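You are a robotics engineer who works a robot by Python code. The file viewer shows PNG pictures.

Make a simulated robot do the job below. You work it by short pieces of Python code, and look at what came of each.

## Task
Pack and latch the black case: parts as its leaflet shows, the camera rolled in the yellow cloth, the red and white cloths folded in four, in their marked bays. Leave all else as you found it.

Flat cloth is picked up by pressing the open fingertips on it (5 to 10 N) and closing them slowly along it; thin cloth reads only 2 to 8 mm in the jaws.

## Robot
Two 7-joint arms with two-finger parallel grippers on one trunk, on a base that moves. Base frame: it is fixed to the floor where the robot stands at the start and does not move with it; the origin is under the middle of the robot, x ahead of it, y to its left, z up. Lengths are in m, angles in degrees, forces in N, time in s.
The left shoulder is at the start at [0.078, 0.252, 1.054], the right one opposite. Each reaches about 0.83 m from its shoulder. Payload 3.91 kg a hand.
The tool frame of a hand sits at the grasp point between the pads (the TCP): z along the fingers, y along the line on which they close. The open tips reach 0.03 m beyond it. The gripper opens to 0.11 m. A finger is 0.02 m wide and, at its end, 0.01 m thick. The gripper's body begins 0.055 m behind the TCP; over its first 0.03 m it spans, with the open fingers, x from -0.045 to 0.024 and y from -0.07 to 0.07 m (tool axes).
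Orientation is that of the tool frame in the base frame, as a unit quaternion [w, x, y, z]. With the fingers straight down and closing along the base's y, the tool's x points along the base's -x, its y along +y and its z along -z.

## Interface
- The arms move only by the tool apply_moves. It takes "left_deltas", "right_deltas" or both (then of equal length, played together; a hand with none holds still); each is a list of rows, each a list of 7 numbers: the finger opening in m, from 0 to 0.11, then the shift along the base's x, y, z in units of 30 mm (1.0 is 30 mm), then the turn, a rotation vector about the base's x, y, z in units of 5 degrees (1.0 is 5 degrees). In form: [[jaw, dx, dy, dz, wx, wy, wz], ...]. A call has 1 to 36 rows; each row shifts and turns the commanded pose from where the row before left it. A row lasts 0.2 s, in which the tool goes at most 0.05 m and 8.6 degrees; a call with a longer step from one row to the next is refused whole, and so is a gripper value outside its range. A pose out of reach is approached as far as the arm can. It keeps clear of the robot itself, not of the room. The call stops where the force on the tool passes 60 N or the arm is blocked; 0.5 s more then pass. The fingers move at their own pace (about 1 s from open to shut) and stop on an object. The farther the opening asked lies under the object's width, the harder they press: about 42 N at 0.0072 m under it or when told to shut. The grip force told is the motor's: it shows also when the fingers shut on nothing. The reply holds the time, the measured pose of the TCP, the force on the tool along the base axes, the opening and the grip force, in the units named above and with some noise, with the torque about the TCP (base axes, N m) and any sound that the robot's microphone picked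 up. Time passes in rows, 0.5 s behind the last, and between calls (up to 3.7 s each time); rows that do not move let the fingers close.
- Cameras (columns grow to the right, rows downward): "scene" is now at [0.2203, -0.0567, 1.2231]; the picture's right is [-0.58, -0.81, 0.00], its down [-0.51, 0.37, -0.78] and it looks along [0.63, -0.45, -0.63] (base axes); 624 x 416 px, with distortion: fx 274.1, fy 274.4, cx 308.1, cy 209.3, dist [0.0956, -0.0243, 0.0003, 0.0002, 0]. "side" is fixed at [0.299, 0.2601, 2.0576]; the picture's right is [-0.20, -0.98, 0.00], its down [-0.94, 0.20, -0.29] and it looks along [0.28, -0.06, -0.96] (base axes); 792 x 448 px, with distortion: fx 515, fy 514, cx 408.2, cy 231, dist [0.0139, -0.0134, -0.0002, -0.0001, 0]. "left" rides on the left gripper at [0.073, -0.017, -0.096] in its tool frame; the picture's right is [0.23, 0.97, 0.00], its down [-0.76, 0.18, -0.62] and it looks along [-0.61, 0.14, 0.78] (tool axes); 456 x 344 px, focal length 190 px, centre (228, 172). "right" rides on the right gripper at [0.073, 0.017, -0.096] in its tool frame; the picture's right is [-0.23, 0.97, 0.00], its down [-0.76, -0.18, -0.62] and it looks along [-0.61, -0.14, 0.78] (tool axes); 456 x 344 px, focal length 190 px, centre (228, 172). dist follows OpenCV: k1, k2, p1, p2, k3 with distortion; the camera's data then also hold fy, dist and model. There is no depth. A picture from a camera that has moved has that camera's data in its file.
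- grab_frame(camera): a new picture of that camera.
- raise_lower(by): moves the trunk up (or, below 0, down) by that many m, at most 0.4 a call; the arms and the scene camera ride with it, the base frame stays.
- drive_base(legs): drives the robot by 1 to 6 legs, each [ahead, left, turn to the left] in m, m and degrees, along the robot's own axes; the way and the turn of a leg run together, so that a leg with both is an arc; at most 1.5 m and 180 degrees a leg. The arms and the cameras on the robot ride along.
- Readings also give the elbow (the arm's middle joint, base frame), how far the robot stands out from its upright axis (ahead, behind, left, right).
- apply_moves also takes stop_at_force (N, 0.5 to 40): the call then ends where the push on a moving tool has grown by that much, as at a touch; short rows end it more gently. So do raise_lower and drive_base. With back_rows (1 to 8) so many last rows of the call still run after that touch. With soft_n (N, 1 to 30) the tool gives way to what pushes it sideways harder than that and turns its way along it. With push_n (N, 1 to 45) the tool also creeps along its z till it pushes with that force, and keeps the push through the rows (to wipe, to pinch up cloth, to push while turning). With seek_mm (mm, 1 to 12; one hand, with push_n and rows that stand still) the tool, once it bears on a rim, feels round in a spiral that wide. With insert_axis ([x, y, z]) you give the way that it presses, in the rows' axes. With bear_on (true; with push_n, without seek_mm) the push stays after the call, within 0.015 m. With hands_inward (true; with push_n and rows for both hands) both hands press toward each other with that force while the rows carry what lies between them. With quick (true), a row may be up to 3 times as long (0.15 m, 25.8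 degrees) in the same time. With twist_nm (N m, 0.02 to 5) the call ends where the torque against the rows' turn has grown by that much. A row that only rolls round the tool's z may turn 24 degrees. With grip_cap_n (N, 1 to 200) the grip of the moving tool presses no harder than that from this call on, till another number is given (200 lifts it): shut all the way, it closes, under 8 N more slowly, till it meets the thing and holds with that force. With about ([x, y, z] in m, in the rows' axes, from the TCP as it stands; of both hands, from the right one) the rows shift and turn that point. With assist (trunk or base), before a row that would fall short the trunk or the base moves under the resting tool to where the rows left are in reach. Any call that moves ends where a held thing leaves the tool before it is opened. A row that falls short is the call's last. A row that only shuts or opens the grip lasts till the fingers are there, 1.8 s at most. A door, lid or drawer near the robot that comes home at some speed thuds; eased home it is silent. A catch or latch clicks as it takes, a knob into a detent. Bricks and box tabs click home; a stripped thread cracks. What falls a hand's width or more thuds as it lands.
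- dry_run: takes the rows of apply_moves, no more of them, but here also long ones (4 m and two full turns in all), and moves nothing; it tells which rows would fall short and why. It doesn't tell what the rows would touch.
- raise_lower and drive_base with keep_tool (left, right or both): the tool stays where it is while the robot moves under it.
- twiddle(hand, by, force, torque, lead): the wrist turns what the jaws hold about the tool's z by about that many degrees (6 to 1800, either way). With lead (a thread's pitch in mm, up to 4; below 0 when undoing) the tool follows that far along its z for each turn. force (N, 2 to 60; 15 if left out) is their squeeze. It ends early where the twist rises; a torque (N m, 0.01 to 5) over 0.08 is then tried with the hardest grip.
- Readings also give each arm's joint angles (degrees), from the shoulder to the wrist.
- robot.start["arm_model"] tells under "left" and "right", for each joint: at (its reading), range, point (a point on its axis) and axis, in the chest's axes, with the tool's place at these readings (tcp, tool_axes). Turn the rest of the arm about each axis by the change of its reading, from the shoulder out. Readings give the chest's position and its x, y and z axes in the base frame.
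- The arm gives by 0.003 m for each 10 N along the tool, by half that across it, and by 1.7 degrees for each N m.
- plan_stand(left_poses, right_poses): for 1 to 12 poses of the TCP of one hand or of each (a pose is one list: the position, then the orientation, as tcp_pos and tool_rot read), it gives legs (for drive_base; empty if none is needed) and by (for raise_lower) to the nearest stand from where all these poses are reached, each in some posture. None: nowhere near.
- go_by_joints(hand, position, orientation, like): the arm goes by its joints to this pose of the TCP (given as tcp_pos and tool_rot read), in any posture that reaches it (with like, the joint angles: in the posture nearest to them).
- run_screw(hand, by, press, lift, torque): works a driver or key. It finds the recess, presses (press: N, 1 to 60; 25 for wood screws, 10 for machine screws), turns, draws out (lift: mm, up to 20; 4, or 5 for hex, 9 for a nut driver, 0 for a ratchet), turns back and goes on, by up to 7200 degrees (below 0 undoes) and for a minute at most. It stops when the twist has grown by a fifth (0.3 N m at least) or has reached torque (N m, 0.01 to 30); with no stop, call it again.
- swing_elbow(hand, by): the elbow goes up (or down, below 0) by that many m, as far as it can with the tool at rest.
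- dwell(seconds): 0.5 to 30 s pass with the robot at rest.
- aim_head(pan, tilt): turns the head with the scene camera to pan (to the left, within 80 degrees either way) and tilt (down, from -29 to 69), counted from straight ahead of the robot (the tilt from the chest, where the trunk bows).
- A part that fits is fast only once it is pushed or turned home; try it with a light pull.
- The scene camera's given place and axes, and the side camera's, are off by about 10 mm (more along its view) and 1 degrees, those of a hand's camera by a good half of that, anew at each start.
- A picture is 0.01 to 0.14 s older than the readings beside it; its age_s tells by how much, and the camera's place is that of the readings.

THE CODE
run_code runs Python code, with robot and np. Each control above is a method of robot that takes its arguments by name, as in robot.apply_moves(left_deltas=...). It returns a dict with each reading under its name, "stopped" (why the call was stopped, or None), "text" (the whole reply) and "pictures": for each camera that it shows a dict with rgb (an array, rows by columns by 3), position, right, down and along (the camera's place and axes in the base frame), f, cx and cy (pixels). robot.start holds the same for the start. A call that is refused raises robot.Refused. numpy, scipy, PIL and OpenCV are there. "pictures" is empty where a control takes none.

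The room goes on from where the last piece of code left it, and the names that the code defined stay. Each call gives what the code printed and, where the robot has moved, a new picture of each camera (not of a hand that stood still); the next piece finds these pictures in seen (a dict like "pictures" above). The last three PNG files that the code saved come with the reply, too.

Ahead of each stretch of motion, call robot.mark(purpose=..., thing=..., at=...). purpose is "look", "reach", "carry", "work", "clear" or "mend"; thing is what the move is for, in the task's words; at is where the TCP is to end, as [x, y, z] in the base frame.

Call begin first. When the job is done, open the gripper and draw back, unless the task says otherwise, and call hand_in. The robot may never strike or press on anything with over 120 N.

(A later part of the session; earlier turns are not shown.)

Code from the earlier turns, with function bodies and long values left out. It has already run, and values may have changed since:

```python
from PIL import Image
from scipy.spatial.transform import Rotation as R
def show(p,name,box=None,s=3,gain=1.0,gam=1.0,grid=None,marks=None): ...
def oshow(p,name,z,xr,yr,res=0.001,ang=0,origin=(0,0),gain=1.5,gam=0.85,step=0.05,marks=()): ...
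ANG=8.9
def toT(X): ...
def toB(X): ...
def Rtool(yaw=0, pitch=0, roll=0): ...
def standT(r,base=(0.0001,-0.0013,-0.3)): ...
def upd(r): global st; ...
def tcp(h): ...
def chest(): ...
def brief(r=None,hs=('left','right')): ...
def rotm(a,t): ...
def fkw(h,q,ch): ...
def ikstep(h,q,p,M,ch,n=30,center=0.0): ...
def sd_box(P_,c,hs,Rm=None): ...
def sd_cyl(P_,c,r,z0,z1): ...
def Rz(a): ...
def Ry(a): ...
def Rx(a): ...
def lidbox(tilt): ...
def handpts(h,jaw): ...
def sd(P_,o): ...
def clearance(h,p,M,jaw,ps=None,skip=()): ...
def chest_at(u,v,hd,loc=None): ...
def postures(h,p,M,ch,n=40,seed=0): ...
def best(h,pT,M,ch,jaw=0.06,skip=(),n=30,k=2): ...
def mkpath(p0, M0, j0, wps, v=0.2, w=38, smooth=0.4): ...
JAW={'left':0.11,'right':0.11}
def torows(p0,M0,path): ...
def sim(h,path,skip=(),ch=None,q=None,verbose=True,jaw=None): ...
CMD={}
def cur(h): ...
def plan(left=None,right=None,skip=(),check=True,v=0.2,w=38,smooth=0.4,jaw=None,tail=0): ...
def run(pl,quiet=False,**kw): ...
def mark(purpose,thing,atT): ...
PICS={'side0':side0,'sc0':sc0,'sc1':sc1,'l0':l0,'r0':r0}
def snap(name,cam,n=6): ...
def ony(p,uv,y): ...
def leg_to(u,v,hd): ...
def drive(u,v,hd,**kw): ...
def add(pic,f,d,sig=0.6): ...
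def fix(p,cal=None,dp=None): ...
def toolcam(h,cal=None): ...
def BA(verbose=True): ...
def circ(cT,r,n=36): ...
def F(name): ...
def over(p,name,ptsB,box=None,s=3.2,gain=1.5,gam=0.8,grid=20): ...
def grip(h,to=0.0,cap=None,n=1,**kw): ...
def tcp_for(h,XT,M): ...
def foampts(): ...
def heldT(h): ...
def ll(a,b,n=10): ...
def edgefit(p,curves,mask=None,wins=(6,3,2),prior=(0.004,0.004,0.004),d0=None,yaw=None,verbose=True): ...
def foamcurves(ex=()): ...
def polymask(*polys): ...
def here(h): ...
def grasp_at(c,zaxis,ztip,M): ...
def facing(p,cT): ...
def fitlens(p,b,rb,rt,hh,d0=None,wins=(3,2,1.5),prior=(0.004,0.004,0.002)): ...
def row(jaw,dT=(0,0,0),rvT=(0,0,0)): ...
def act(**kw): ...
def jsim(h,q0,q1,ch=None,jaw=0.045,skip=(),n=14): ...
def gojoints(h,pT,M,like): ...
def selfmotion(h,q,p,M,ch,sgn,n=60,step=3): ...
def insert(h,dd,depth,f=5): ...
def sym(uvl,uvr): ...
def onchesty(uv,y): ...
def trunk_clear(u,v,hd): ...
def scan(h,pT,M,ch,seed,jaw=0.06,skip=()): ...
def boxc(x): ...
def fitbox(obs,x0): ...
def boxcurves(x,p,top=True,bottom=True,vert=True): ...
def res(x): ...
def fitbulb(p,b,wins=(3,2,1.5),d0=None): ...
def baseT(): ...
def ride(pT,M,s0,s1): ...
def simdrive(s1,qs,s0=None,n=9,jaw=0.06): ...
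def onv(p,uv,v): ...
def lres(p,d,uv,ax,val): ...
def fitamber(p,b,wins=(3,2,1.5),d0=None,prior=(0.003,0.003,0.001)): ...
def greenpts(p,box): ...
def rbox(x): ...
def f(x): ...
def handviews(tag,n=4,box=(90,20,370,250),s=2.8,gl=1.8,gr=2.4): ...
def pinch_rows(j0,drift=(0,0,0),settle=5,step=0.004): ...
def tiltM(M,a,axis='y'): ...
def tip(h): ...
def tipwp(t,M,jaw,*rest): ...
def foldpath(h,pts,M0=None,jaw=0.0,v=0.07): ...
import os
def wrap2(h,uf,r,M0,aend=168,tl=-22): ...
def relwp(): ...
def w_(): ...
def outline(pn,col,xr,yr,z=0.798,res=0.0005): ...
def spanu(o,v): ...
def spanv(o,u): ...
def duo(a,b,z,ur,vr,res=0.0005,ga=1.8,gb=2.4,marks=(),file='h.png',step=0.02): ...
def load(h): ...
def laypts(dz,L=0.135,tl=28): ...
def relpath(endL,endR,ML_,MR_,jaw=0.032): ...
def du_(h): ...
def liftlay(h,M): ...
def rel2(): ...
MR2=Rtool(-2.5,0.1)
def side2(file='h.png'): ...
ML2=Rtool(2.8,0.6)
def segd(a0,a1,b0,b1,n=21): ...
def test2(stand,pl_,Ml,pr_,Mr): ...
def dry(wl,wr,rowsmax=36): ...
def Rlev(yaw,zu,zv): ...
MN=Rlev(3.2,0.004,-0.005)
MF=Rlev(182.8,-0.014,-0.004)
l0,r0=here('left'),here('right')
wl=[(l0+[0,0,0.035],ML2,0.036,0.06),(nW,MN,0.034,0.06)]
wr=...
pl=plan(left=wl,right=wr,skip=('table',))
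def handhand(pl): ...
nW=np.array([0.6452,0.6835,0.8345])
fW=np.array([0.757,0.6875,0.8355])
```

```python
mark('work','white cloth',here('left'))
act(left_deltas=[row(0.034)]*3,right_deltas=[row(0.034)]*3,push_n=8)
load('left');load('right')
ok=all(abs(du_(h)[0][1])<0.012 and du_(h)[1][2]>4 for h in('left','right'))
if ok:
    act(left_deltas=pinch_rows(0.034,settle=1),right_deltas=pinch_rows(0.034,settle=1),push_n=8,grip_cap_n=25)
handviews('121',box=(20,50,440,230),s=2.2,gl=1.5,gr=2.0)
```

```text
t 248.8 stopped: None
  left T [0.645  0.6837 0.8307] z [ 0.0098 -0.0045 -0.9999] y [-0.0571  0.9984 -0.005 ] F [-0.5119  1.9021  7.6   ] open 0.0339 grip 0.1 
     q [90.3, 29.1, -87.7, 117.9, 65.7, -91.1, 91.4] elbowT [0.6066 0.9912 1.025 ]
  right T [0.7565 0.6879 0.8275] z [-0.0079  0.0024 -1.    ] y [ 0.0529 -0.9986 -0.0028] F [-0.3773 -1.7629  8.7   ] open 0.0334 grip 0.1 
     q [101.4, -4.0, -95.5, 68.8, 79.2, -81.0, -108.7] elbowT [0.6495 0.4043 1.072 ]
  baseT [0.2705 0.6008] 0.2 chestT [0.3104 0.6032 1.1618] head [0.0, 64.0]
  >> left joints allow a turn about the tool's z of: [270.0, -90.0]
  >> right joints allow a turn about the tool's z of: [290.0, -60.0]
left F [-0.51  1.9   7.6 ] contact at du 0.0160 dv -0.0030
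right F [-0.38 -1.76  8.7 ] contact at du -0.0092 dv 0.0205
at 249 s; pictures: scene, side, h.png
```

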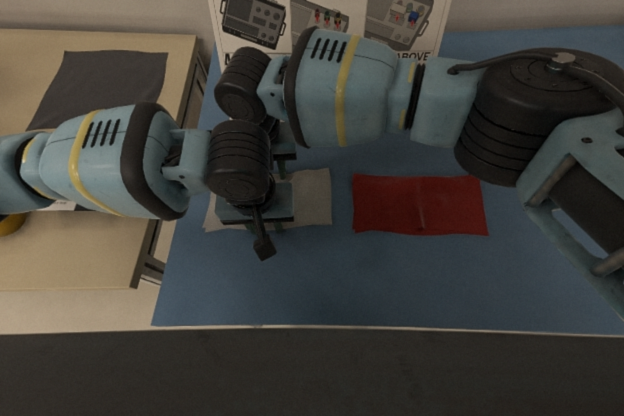

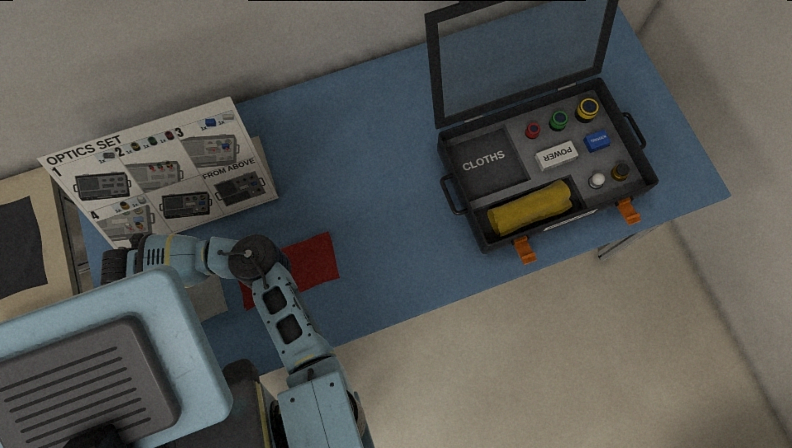

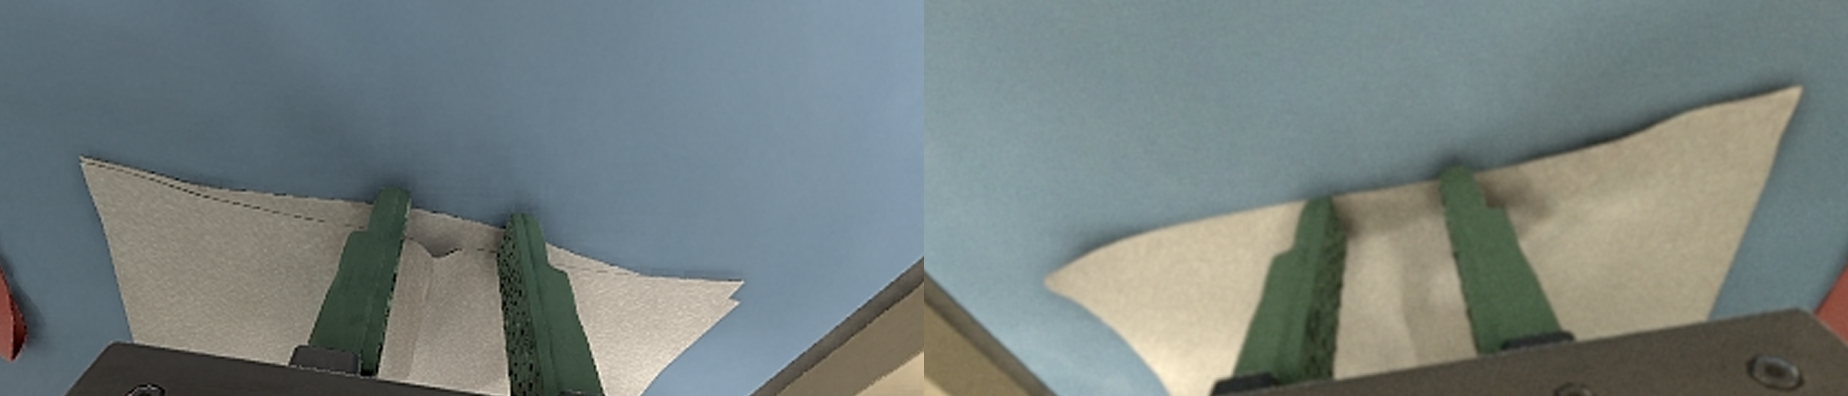

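```python
act(left_deltas=[row(0.034)]*3,right_deltas=[row(0.034,(0,0,0),(0.6,0,0))]+[row(0.034)]*2,push_n=8)
load('left');load('right')
ok=all(abs(du_(h)[0][1])<0.012 and du_(h)[1][2]>4 for h in('left','right'))
if ok:
    act(left_deltas=pinch_rows(0.034,settle=1),right_deltas=pinch_rows(0.034,settle=1),push_n=8,grip_cap_n=25)
handviews('122',box=(20,50,440,230),s=2.2,gl=1.5,gr=2.0)
```

```text
t 249.7 stopped: None
  left T [0.645  0.6837 0.8307] z [ 0.0098 -0.0045 -0.9999] y [-0.0571  0.9984 -0.005 ] F [-0.2155  1.8557  7.1   ] open 0.0339 grip 0.0 
     q [90.2, 29.1, -87.7, 118.0, 65.7, -91.1, 91.4] elbowT [0.6066 0.9912 1.025 ]
  right T [0.7566 0.6876 0.8274] z [-0.0095  0.0105 -0.9999] y [ 0.0529 -0.9985 -0.011 ] F [-0.3927 -1.8617  8.4   ] open 0.0336 grip 0.1 
     q [101.3, -3.7, -95.3, 69.1, 79.2, -80.7, -108.7] elbowT [0.6491 0.4023 1.071 ]
  baseT [0.2705 0.6008] 0.2 chestT [0.3105 0.6032 1.1617] head [0.0, 64.0]
  >> left joints allow a turn about the tool's z of: [270.0, -90.0]
  >> right joints allow a turn about the tool's z of: [290.0, -60.0]
left F [-0.22  1.86  7.1 ] contact at du 0.0155 dv -0.0058
right F [-0.39 -1.86  8.4 ] contact at du -0.0084 dv 0.0130
at 250 s; pictures: scene, side, h.png
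```

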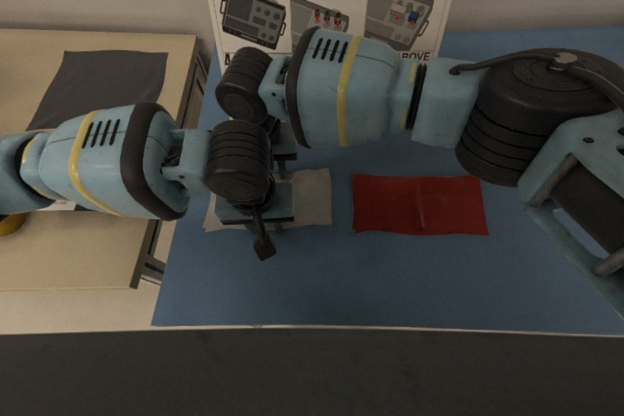

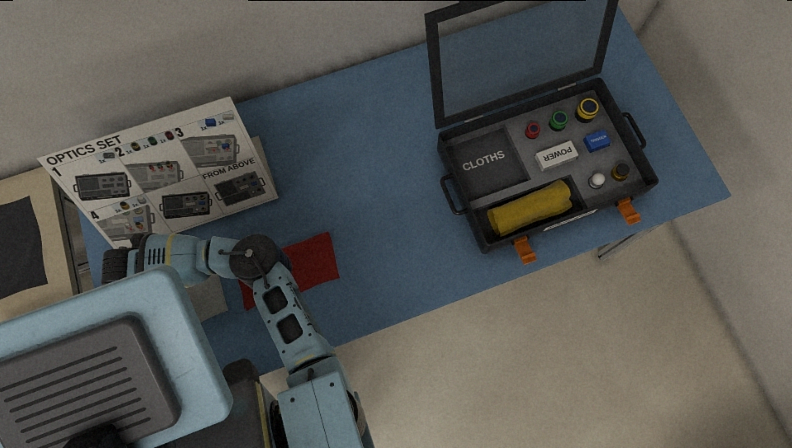

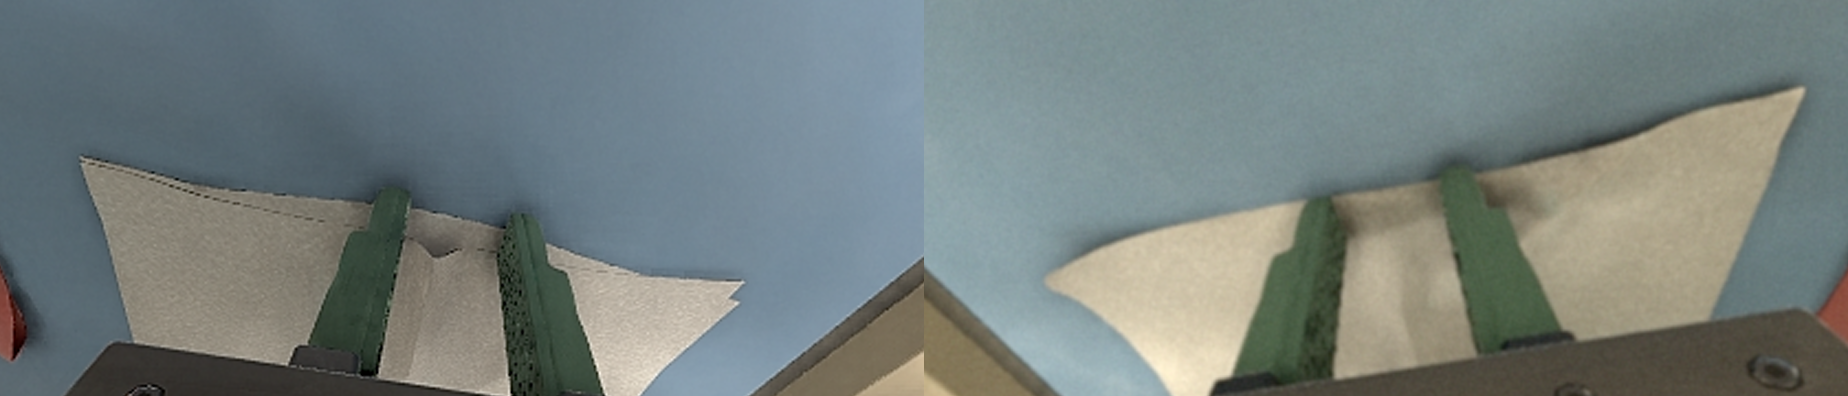

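```python
rr=pinch_rows(0.034,settle=2);rr[0]=row(0.034,(0,0,0),(0.4,0,0))
act(left_deltas=pinch_rows(0.034,settle=2),right_deltas=rr,push_n=8,grip_cap_n=25)
handviews('123',box=(20,50,440,230),s=2.2,gl=1.5,gr=2.0)
show(PICS['l123'],'a.png',(170,110,290,210),8,gain=1.7,gam=0.85);show(PICS['r123'],'b.png',(170,100,290,200),8,gain=2.2,gam=0.85)
```

```text
t 253.6 stopped: None
  left T [0.6452 0.6823 0.831 ] z [ 0.0054 -0.0123 -0.9999] y [-0.0591  0.9982 -0.0126] F [-1.1022  0.0714  9.3   ] open 0.0018 grip 25.4 
     q [90.0, 29.1, -87.3, 117.8, 65.8, -90.9, 91.3] elbowT [0.6058 0.9913 1.0238]
  right T [0.7564 0.6866 0.8276] z [-0.0114  0.0126 -0.9999] y [ 0.0529 -0.9985 -0.0132] F [-0.1832 -3.1091  7.4   ] open 0.005 grip 26.4 
     q [101.2, -3.4, -95.2, 69.4, 79.1, -80.6, -108.8] elbowT [0.6489 0.4014 1.0701]
  baseT [0.2705 0.6008] 0.2 chestT [0.3104 0.6027 1.1618] head [0.0, 64.0]
  >> left joints allow a turn about the tool's z of: [270.0, -90.0]
  >> right joints allow a turn about the tool's z of: [290.0, -60.0]
at 254 s; pictures: scene, right, left, side, h.png, a.png, b.png
```

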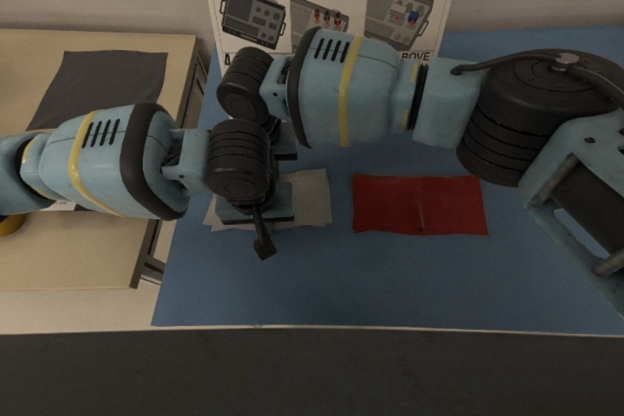

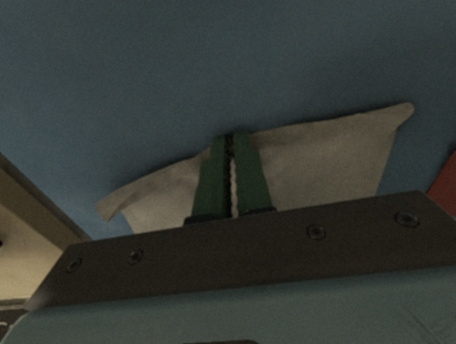

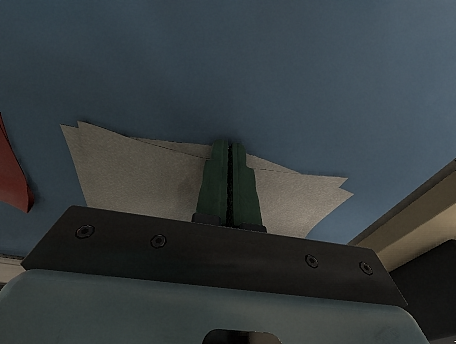

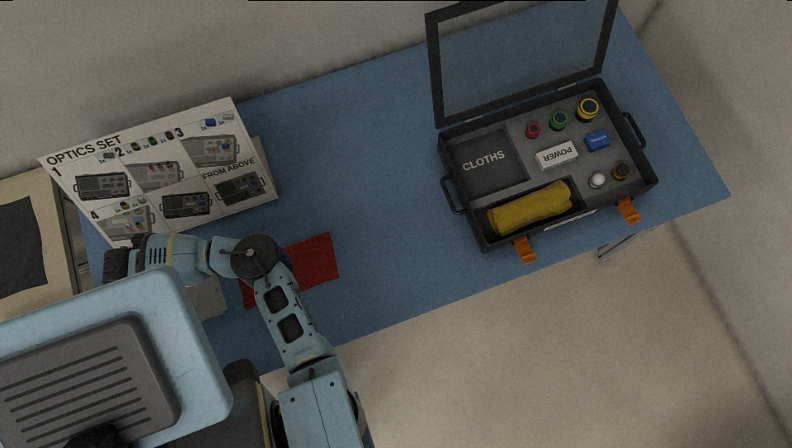

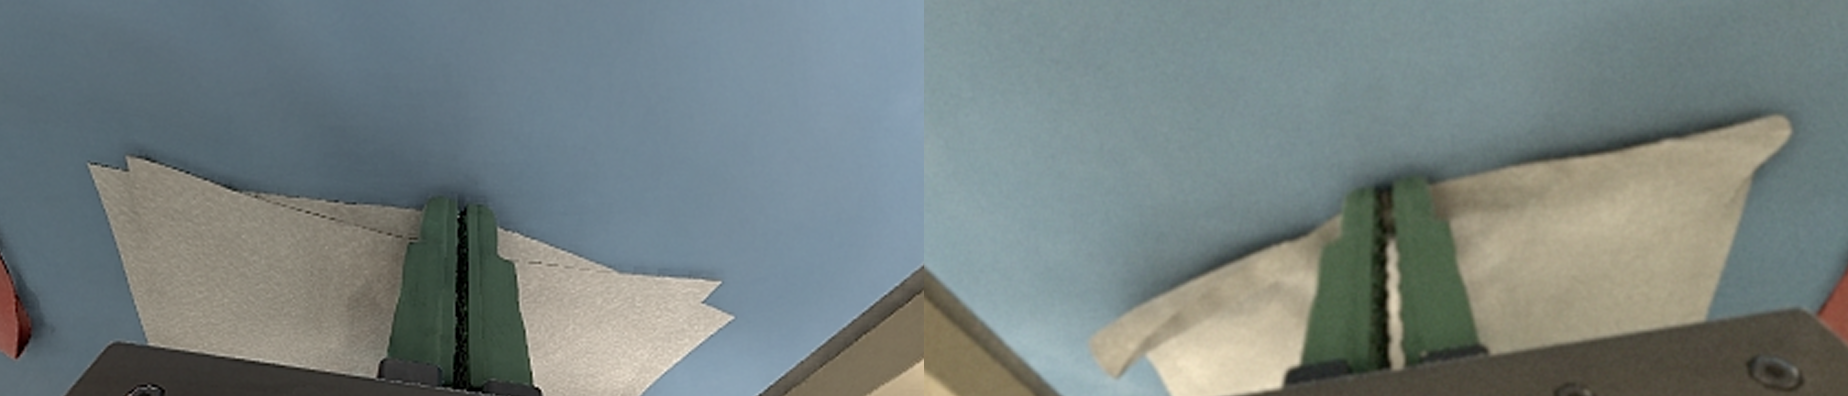

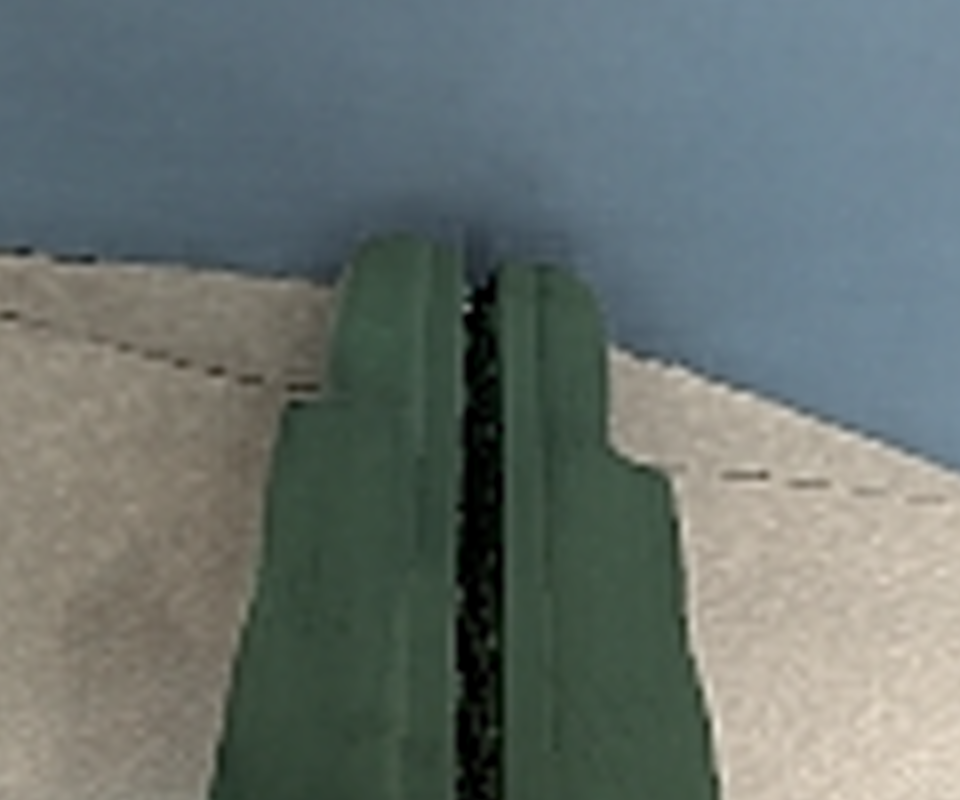

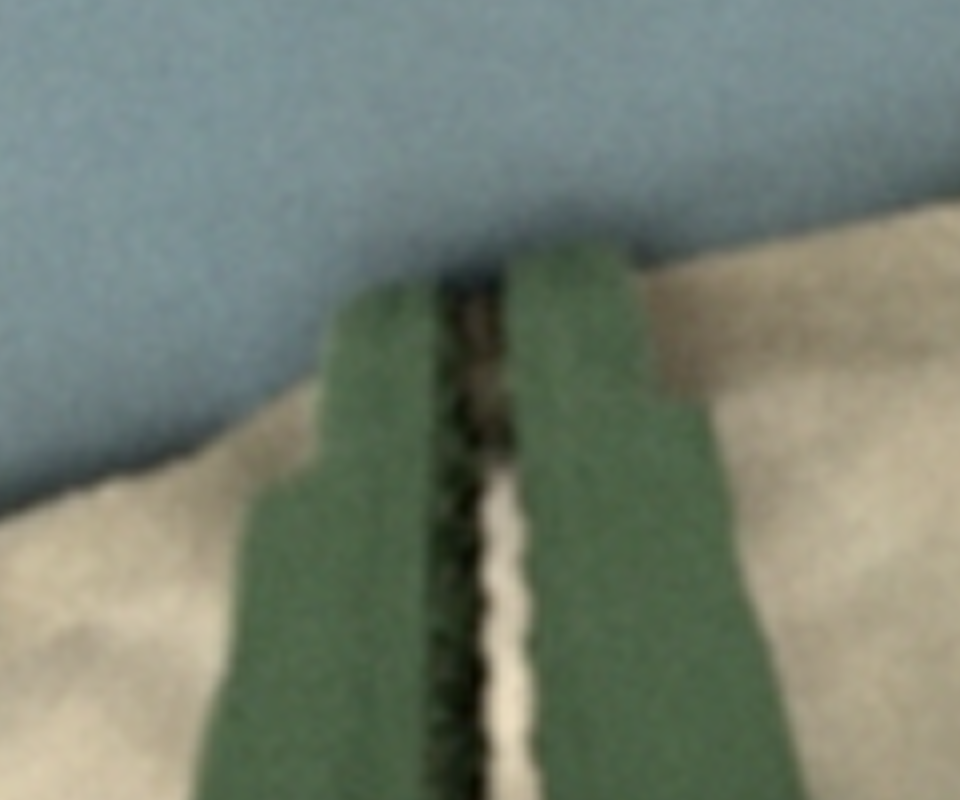

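```python
l=snap('l123b','left',16)
oshow(F('l121'),'t1.png',0.799,(0.62,0.70),(0.54,0.83),0.0002,ANG,step=0.02,gain=1.6)
oshow(F('l123b'),'t2.png',0.799,(0.62,0.70),(0.54,0.83),0.0002,ANG,step=0.02,gain=1.6)
a,b=Image.open('t1.png'),Image.open('t2.png');im=Image.new('RGB',(a.width,a.height*2));im.paste(a,(0,0));im.paste(b,(0,a.height));im.save('h.png');os.remove('t1.png');os.remove('t2.png')
show(l,'a.png',(50,110,150,170),12,gain=1.7);show(l,'b.png',(270,155,370,215),12,gain=1.7)
```

```text
at 254 s; pictures: h.png, a.png, b.png
```

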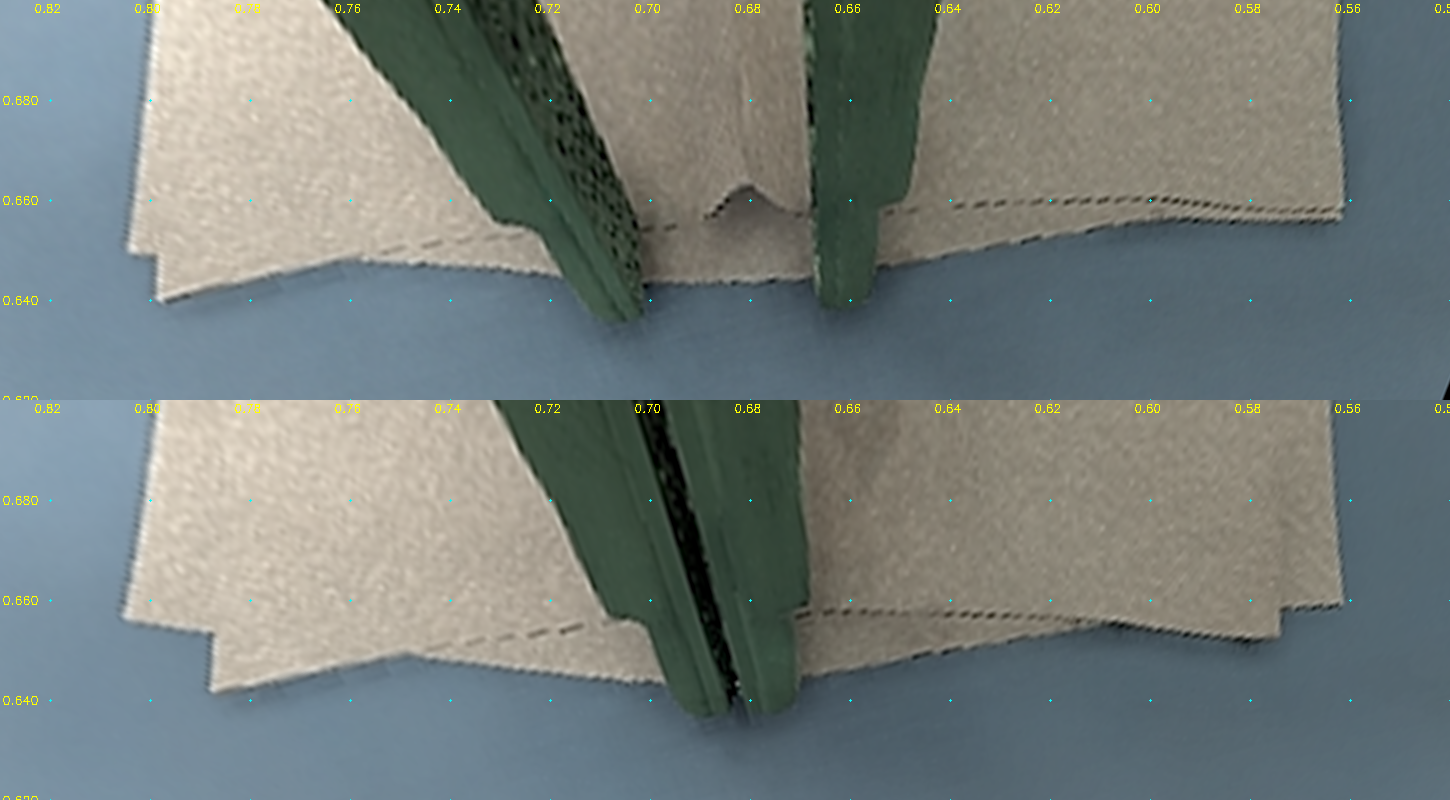

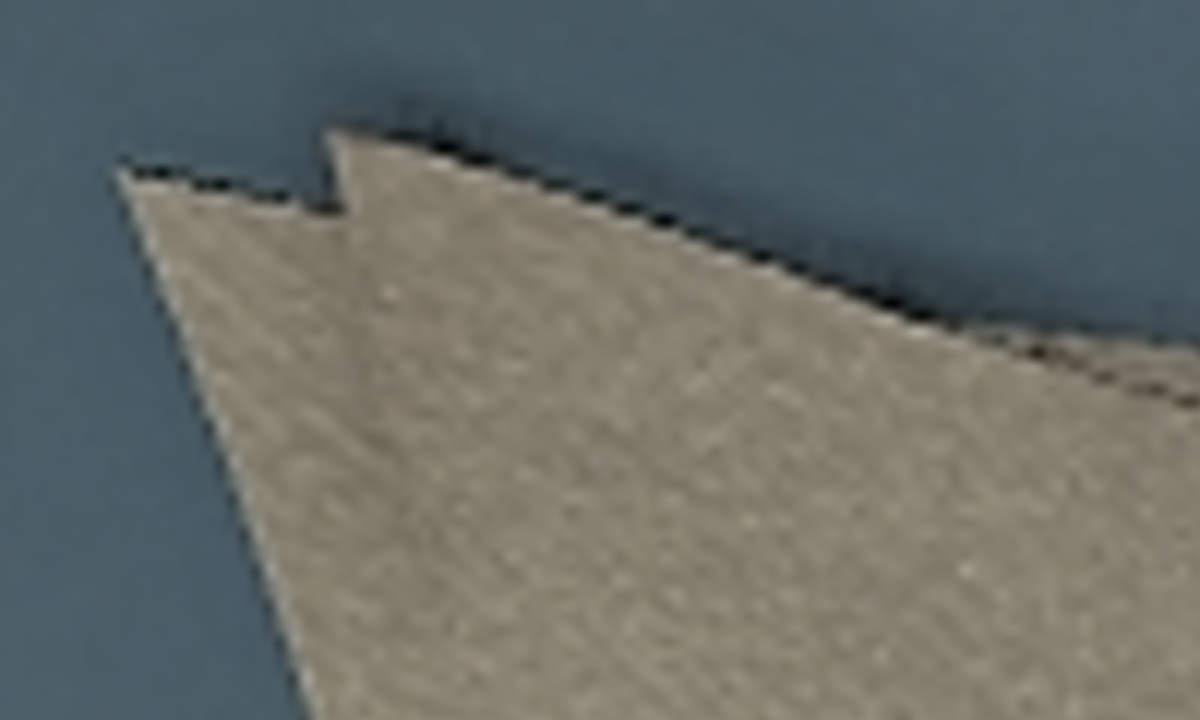

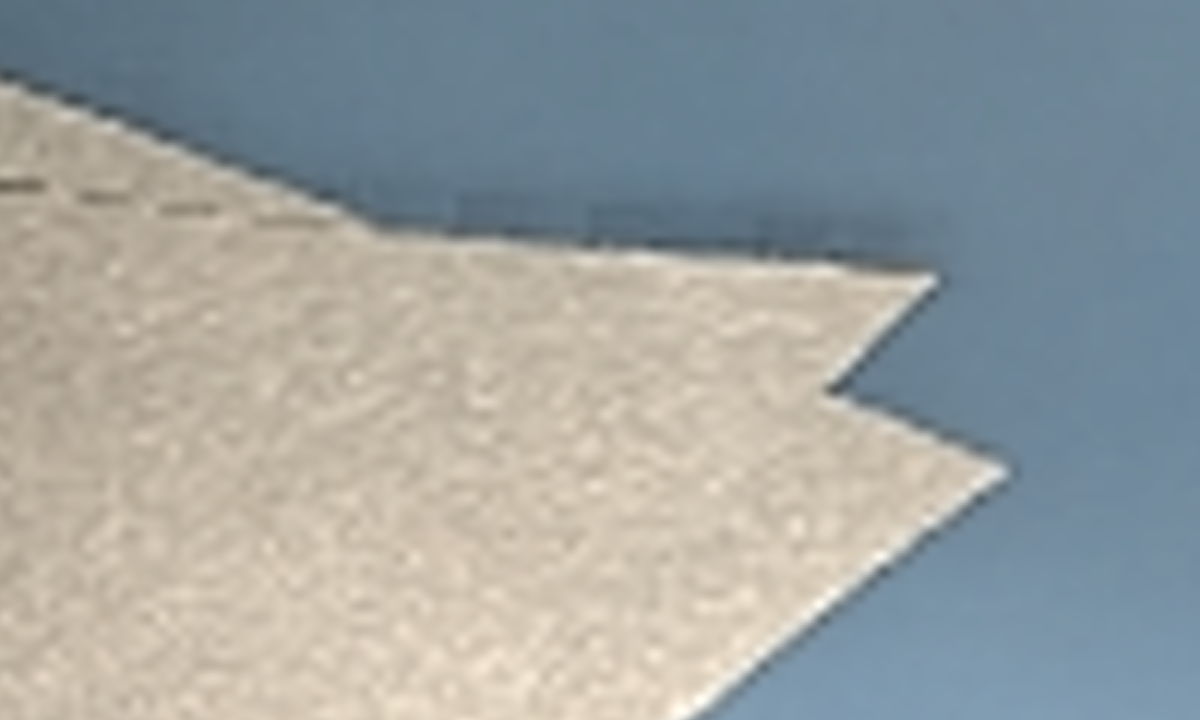

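```python
mark('mend','white cloth',[0.641,0.683,0.831])
act(left_deltas=[row(0.0,(0,0,0.005)),row(0.03),row(0.03,(-0.0042,0.0005,0.001))])
l=snap('l124','left',12)
oshow(F('l124'),'h.png',0.799,(0.62,0.70),(0.54,0.83),0.0002,ANG,step=0.02,gain=1.6,marks=[here('left')[:2]])
show(l,'a.png',(170,110,290,200),8,gain=1.7,gam=0.85)
```

```text
t 254.8 stopped: None
  left T [0.6402 0.6843 0.833 ] z [ 0.0036 -0.0082 -1.    ] y [-0.0611  0.9981 -0.0084] F [-0.2809  0.1452  0.    ] open 0.0298 grip 0.0 
     q [89.9, 29.4, -87.3, 119.0, 65.8, -91.5, 92.0] elbowT [0.6049 0.9933 1.0241]
  baseT [0.2705 0.6008] 0.2 chestT [0.3106 0.6029 1.1617] head [0.0, 64.0]
  >> left joints allow a turn about the tool's z of: [270.0, -90.0]
at 255 s; pictures: scene, left, side, h.png, a.png
```

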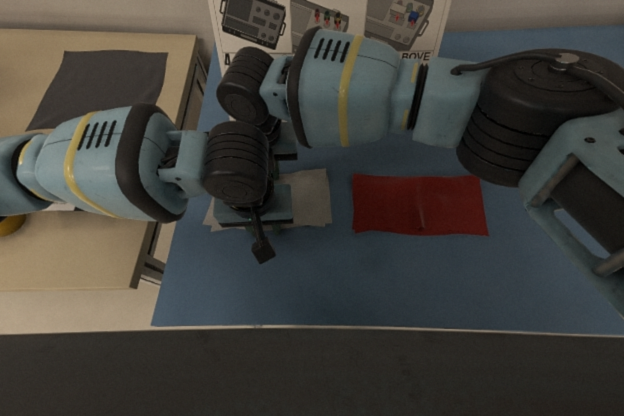

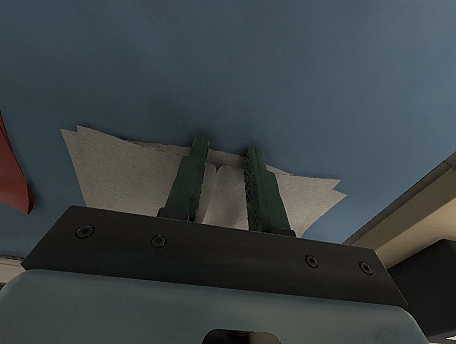

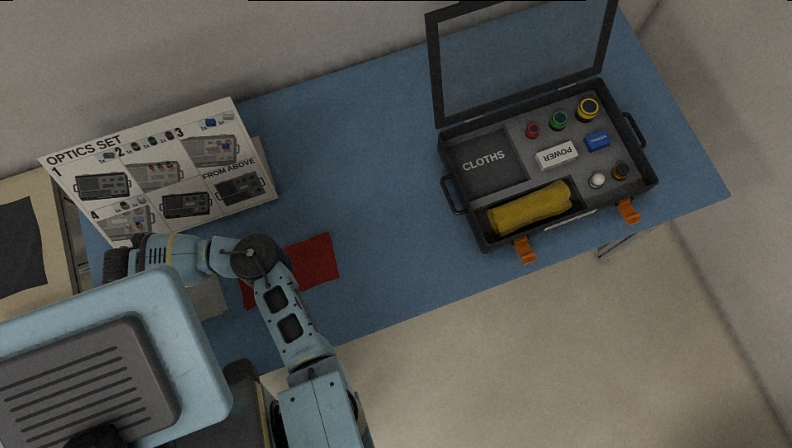

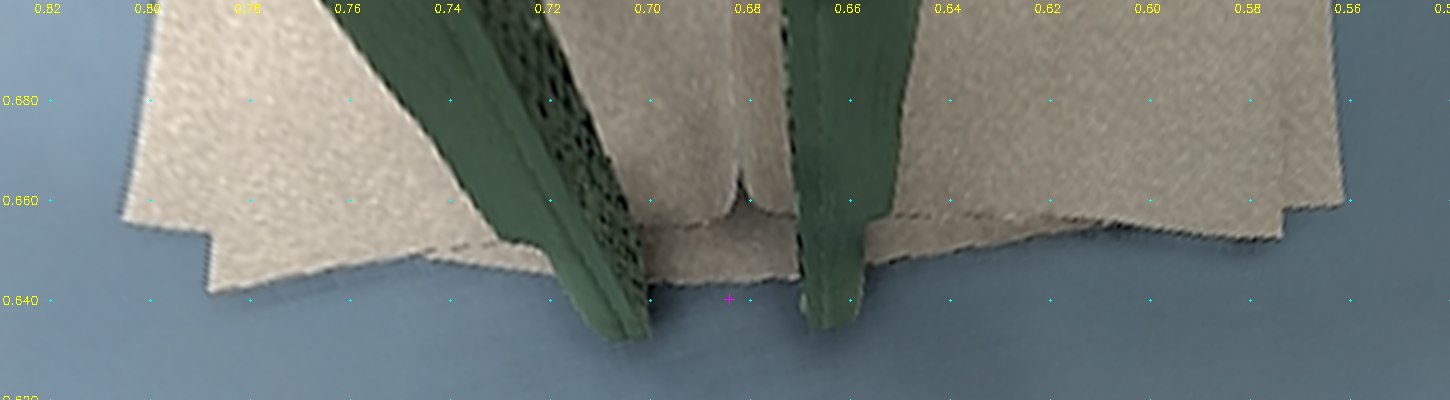

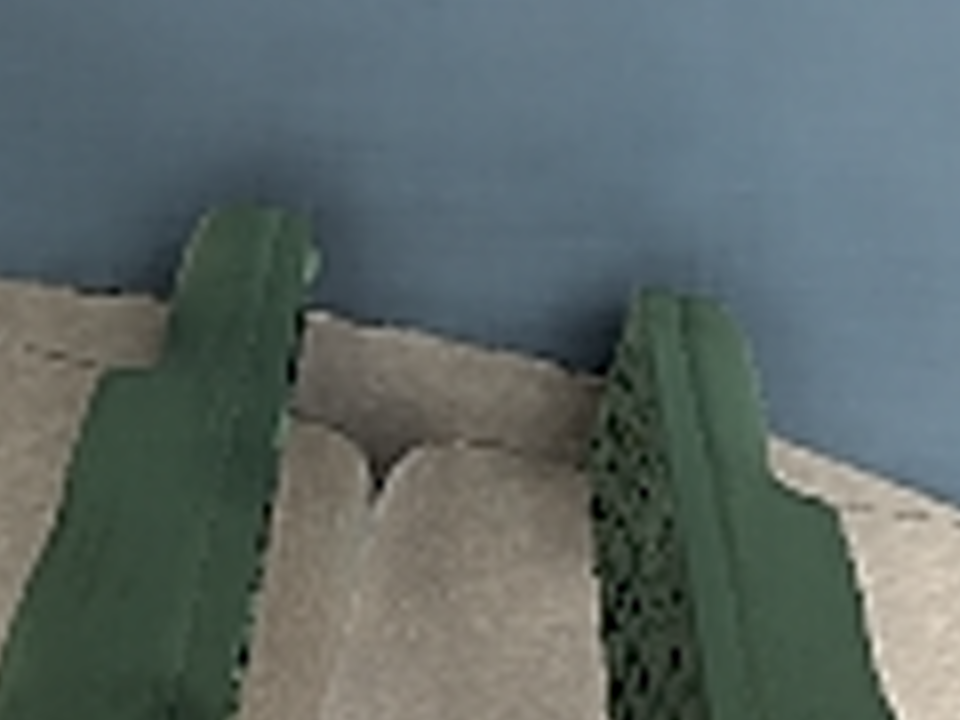

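```python
mark('work','white cloth',[0.64,0.684,0.831])
act(left_deltas=[row(0.03,(-0.0005,0,0))]+[row(0.03)]*3,push_n=8)
load('left')
if abs(du_('left')[0][1])<0.013 and du_('left')[1][2]>4:
    act(left_deltas=pinch_rows(0.03,settle=1),push_n=8,grip_cap_n=25)
l=snap('l125','left',12)
oshow(F('l125'),'h.png',0.799,(0.62,0.70),(0.54,0.83),0.0002,ANG,step=0.02,gain=1.6,marks=[here('left')[:2]])
show(l,'a.png',(170,110,290,200),8,gain=1.7,gam=0.85)
```

```text
t 255.8 stopped: None
  left T [0.6397 0.684  0.8304] z [ 0.0057 -0.0063 -1.    ] y [-0.0591  0.9982 -0.0066] F [-2.3521  1.7854  9.7   ] open 0.0298 grip 0.4 
     q [89.6, 29.3, -87.4, 118.8, 65.4, -91.4, 92.0] elbowT [0.6048 0.9925 1.0229]
  baseT [0.2705 0.6009] 0.2 chestT [0.31   0.6029 1.1618] head [0.0, 64.0]
  >> left joints allow a turn about the tool's z of: [270.0, -90.0]
left F [-2.35  1.79  9.7 ] contact at du 0.0128 dv 0.0030
t 259.2 stopped: None
  left T [0.6406 0.6835 0.8304] z [ 0.0077 -0.0064 -0.9999] y [-0.0571  0.9983 -0.0068] F [0.269  1.0713 6.4   ] open 0.0018 grip 26.0 
     q [89.5, 29.2, -87.3, 118.8, 65.2, -91.5, 91.9] elbowT [0.6047 0.9914 1.0221]
  baseT [0.2705 0.6008] 0.2 chestT [0.3103 0.6029 1.1617] head [0.0, 64.0]
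  >> left joints allow a turn about the tool's z of: [270.0, -90.0]
at 259 s; pictures: scene, left, side, h.png, a.png
```

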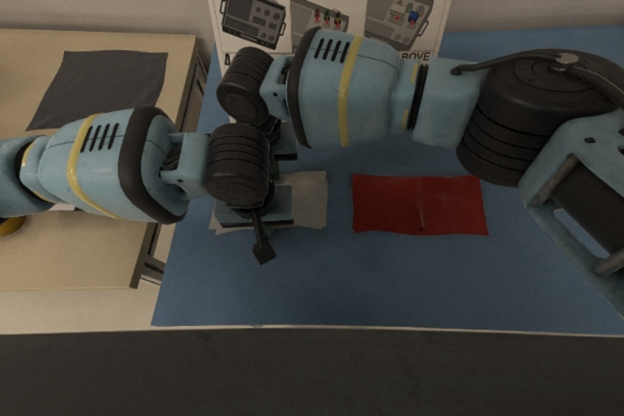

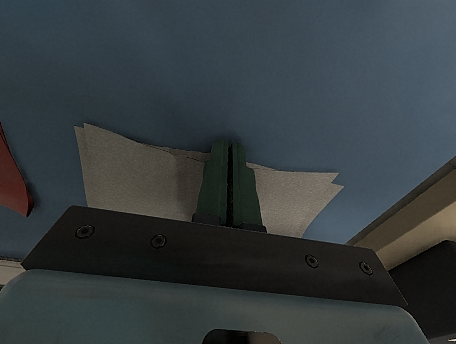

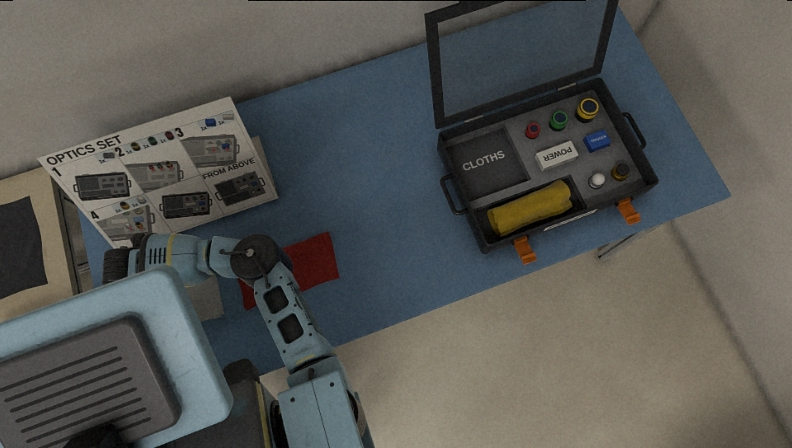

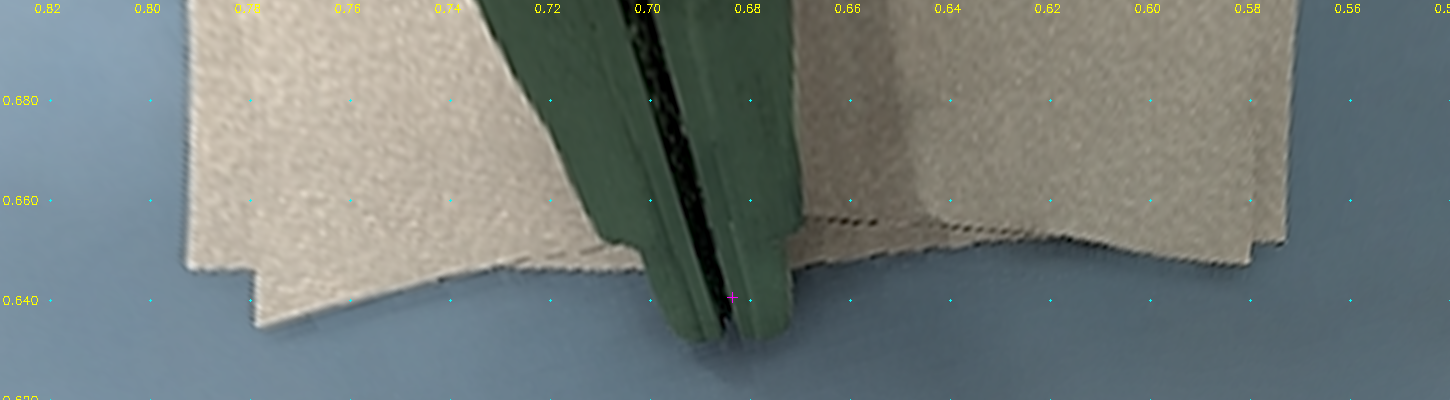

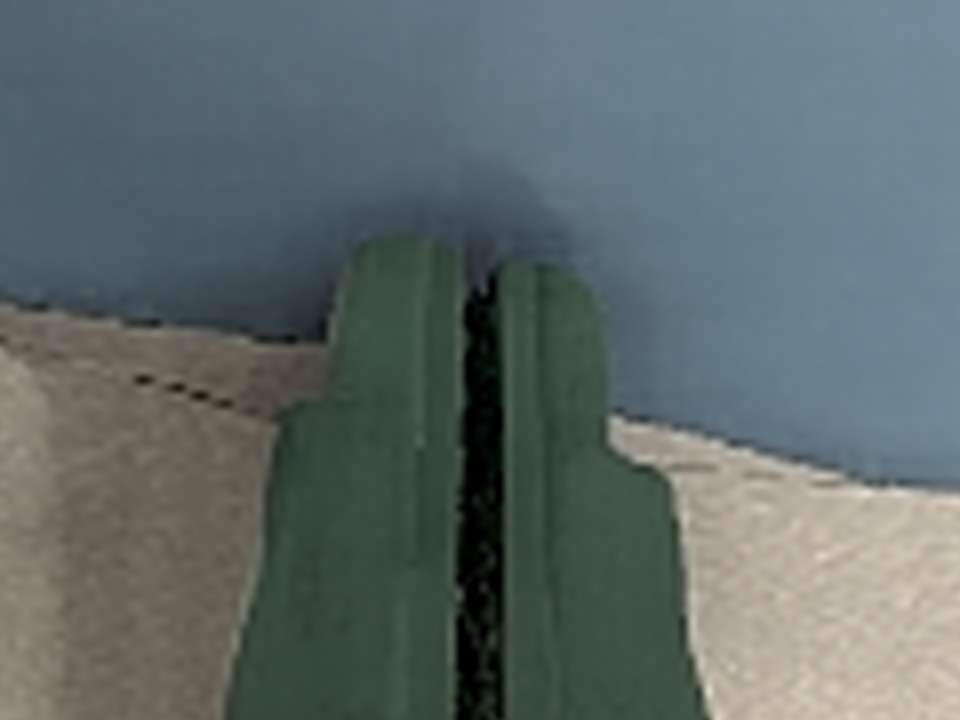

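```python
JAW['left']=JAW['right']=0.0
l0,r0=here('left'),here('right');Ml0,Mr0=tcp('left')[1],tcp('right')[1]
up=np.array([0,0,0.135])
mark('work','white cloth',l0+up)
pl=plan(left=[(l0+[0.001,0,0.03],Ml0,0.0,0.05),(l0+up+[0.0012,0,0],Ml0,0.0,0.08)],right=[(r0+[-0.0005,0,0.03],Mr0,0.0,0.05),(r0+up+[-0.0008,0,0],Mr0,0.0,0.08)],skip=('table',))
assert 'every row' in robot.dry_run(**pl[0])['text']
run(pl)
p=snap('s126','scene',6)
show(p,'a.png',(170,90,370,290),4.5,gain=1.6,gam=0.85)
handviews('126',box=(120,20,340,230),s=4,gl=1.6,gr=2.2)
```

```text
left rows 12 ikerr 0.0000 margin 18 q [108.  29. -82. 124.  87. -97.  97.] elbow [0.63 0.99 1.12] 
   clear [(0.045, 'tab2', 'upper', 0), (0.216, 'leaf', 'hand', 0), (0.24, 'leaf', 'finger', 5), (0.522, 'wallB', 'fore', 2), (0.646, 'hL', 'hand', 0)]
right rows 12 ikerr 0.0000 margin 20 q [ 114.   -2.  -88.   75.   89.  -91. -106.] elbow [0.66 0.39 1.15] 
   clear [(0.088, 'leaf', 'hand', 0), (0.141, 'tab2', 'hand', 0), (0.354, 'wallB', 'hand', 0), (0.421, 'hL', 'upper', 0)]
dry: every row is in reach
t 262.1 stopped: None
  left T [0.6421 0.6843 0.9624] z [ 0.0017 -0.0061 -1.    ] y [-0.0571  0.9983 -0.0062] F [ 0.3273  0.1512 -0.4   ] open 0.0018 grip 26.4 
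     q [104.4, 28.8, -79.2, 123.7, 85.0, -99.4, 96.9] elbowT [0.6307 0.9892 1.1029]
  right T [0.756  0.6877 0.9596] z [-0.0113  0.0146 -0.9998] y [ 0.055  -0.9984 -0.0152] F [-0.738  -0.1881  0.2   ] open 0.0043 grip 23.4 
     q [112.3, -1.8, -87.0, 75.4, 87.3, -91.6, -106.0] elbowT [0.6609 0.3926 1.139 ]
  baseT [0.2705 0.6009] 0.2 chestT [0.3111 0.6035 1.1623] head [0.0, 64.0]
  >> left joints allow a turn about the tool's z of: [270.0, -70.0]
  >> right joints allow a turn about the tool's z of: [280.0, -60.0]
at 264 s; pictures: scene, right, left, side, a.png, h.png
```

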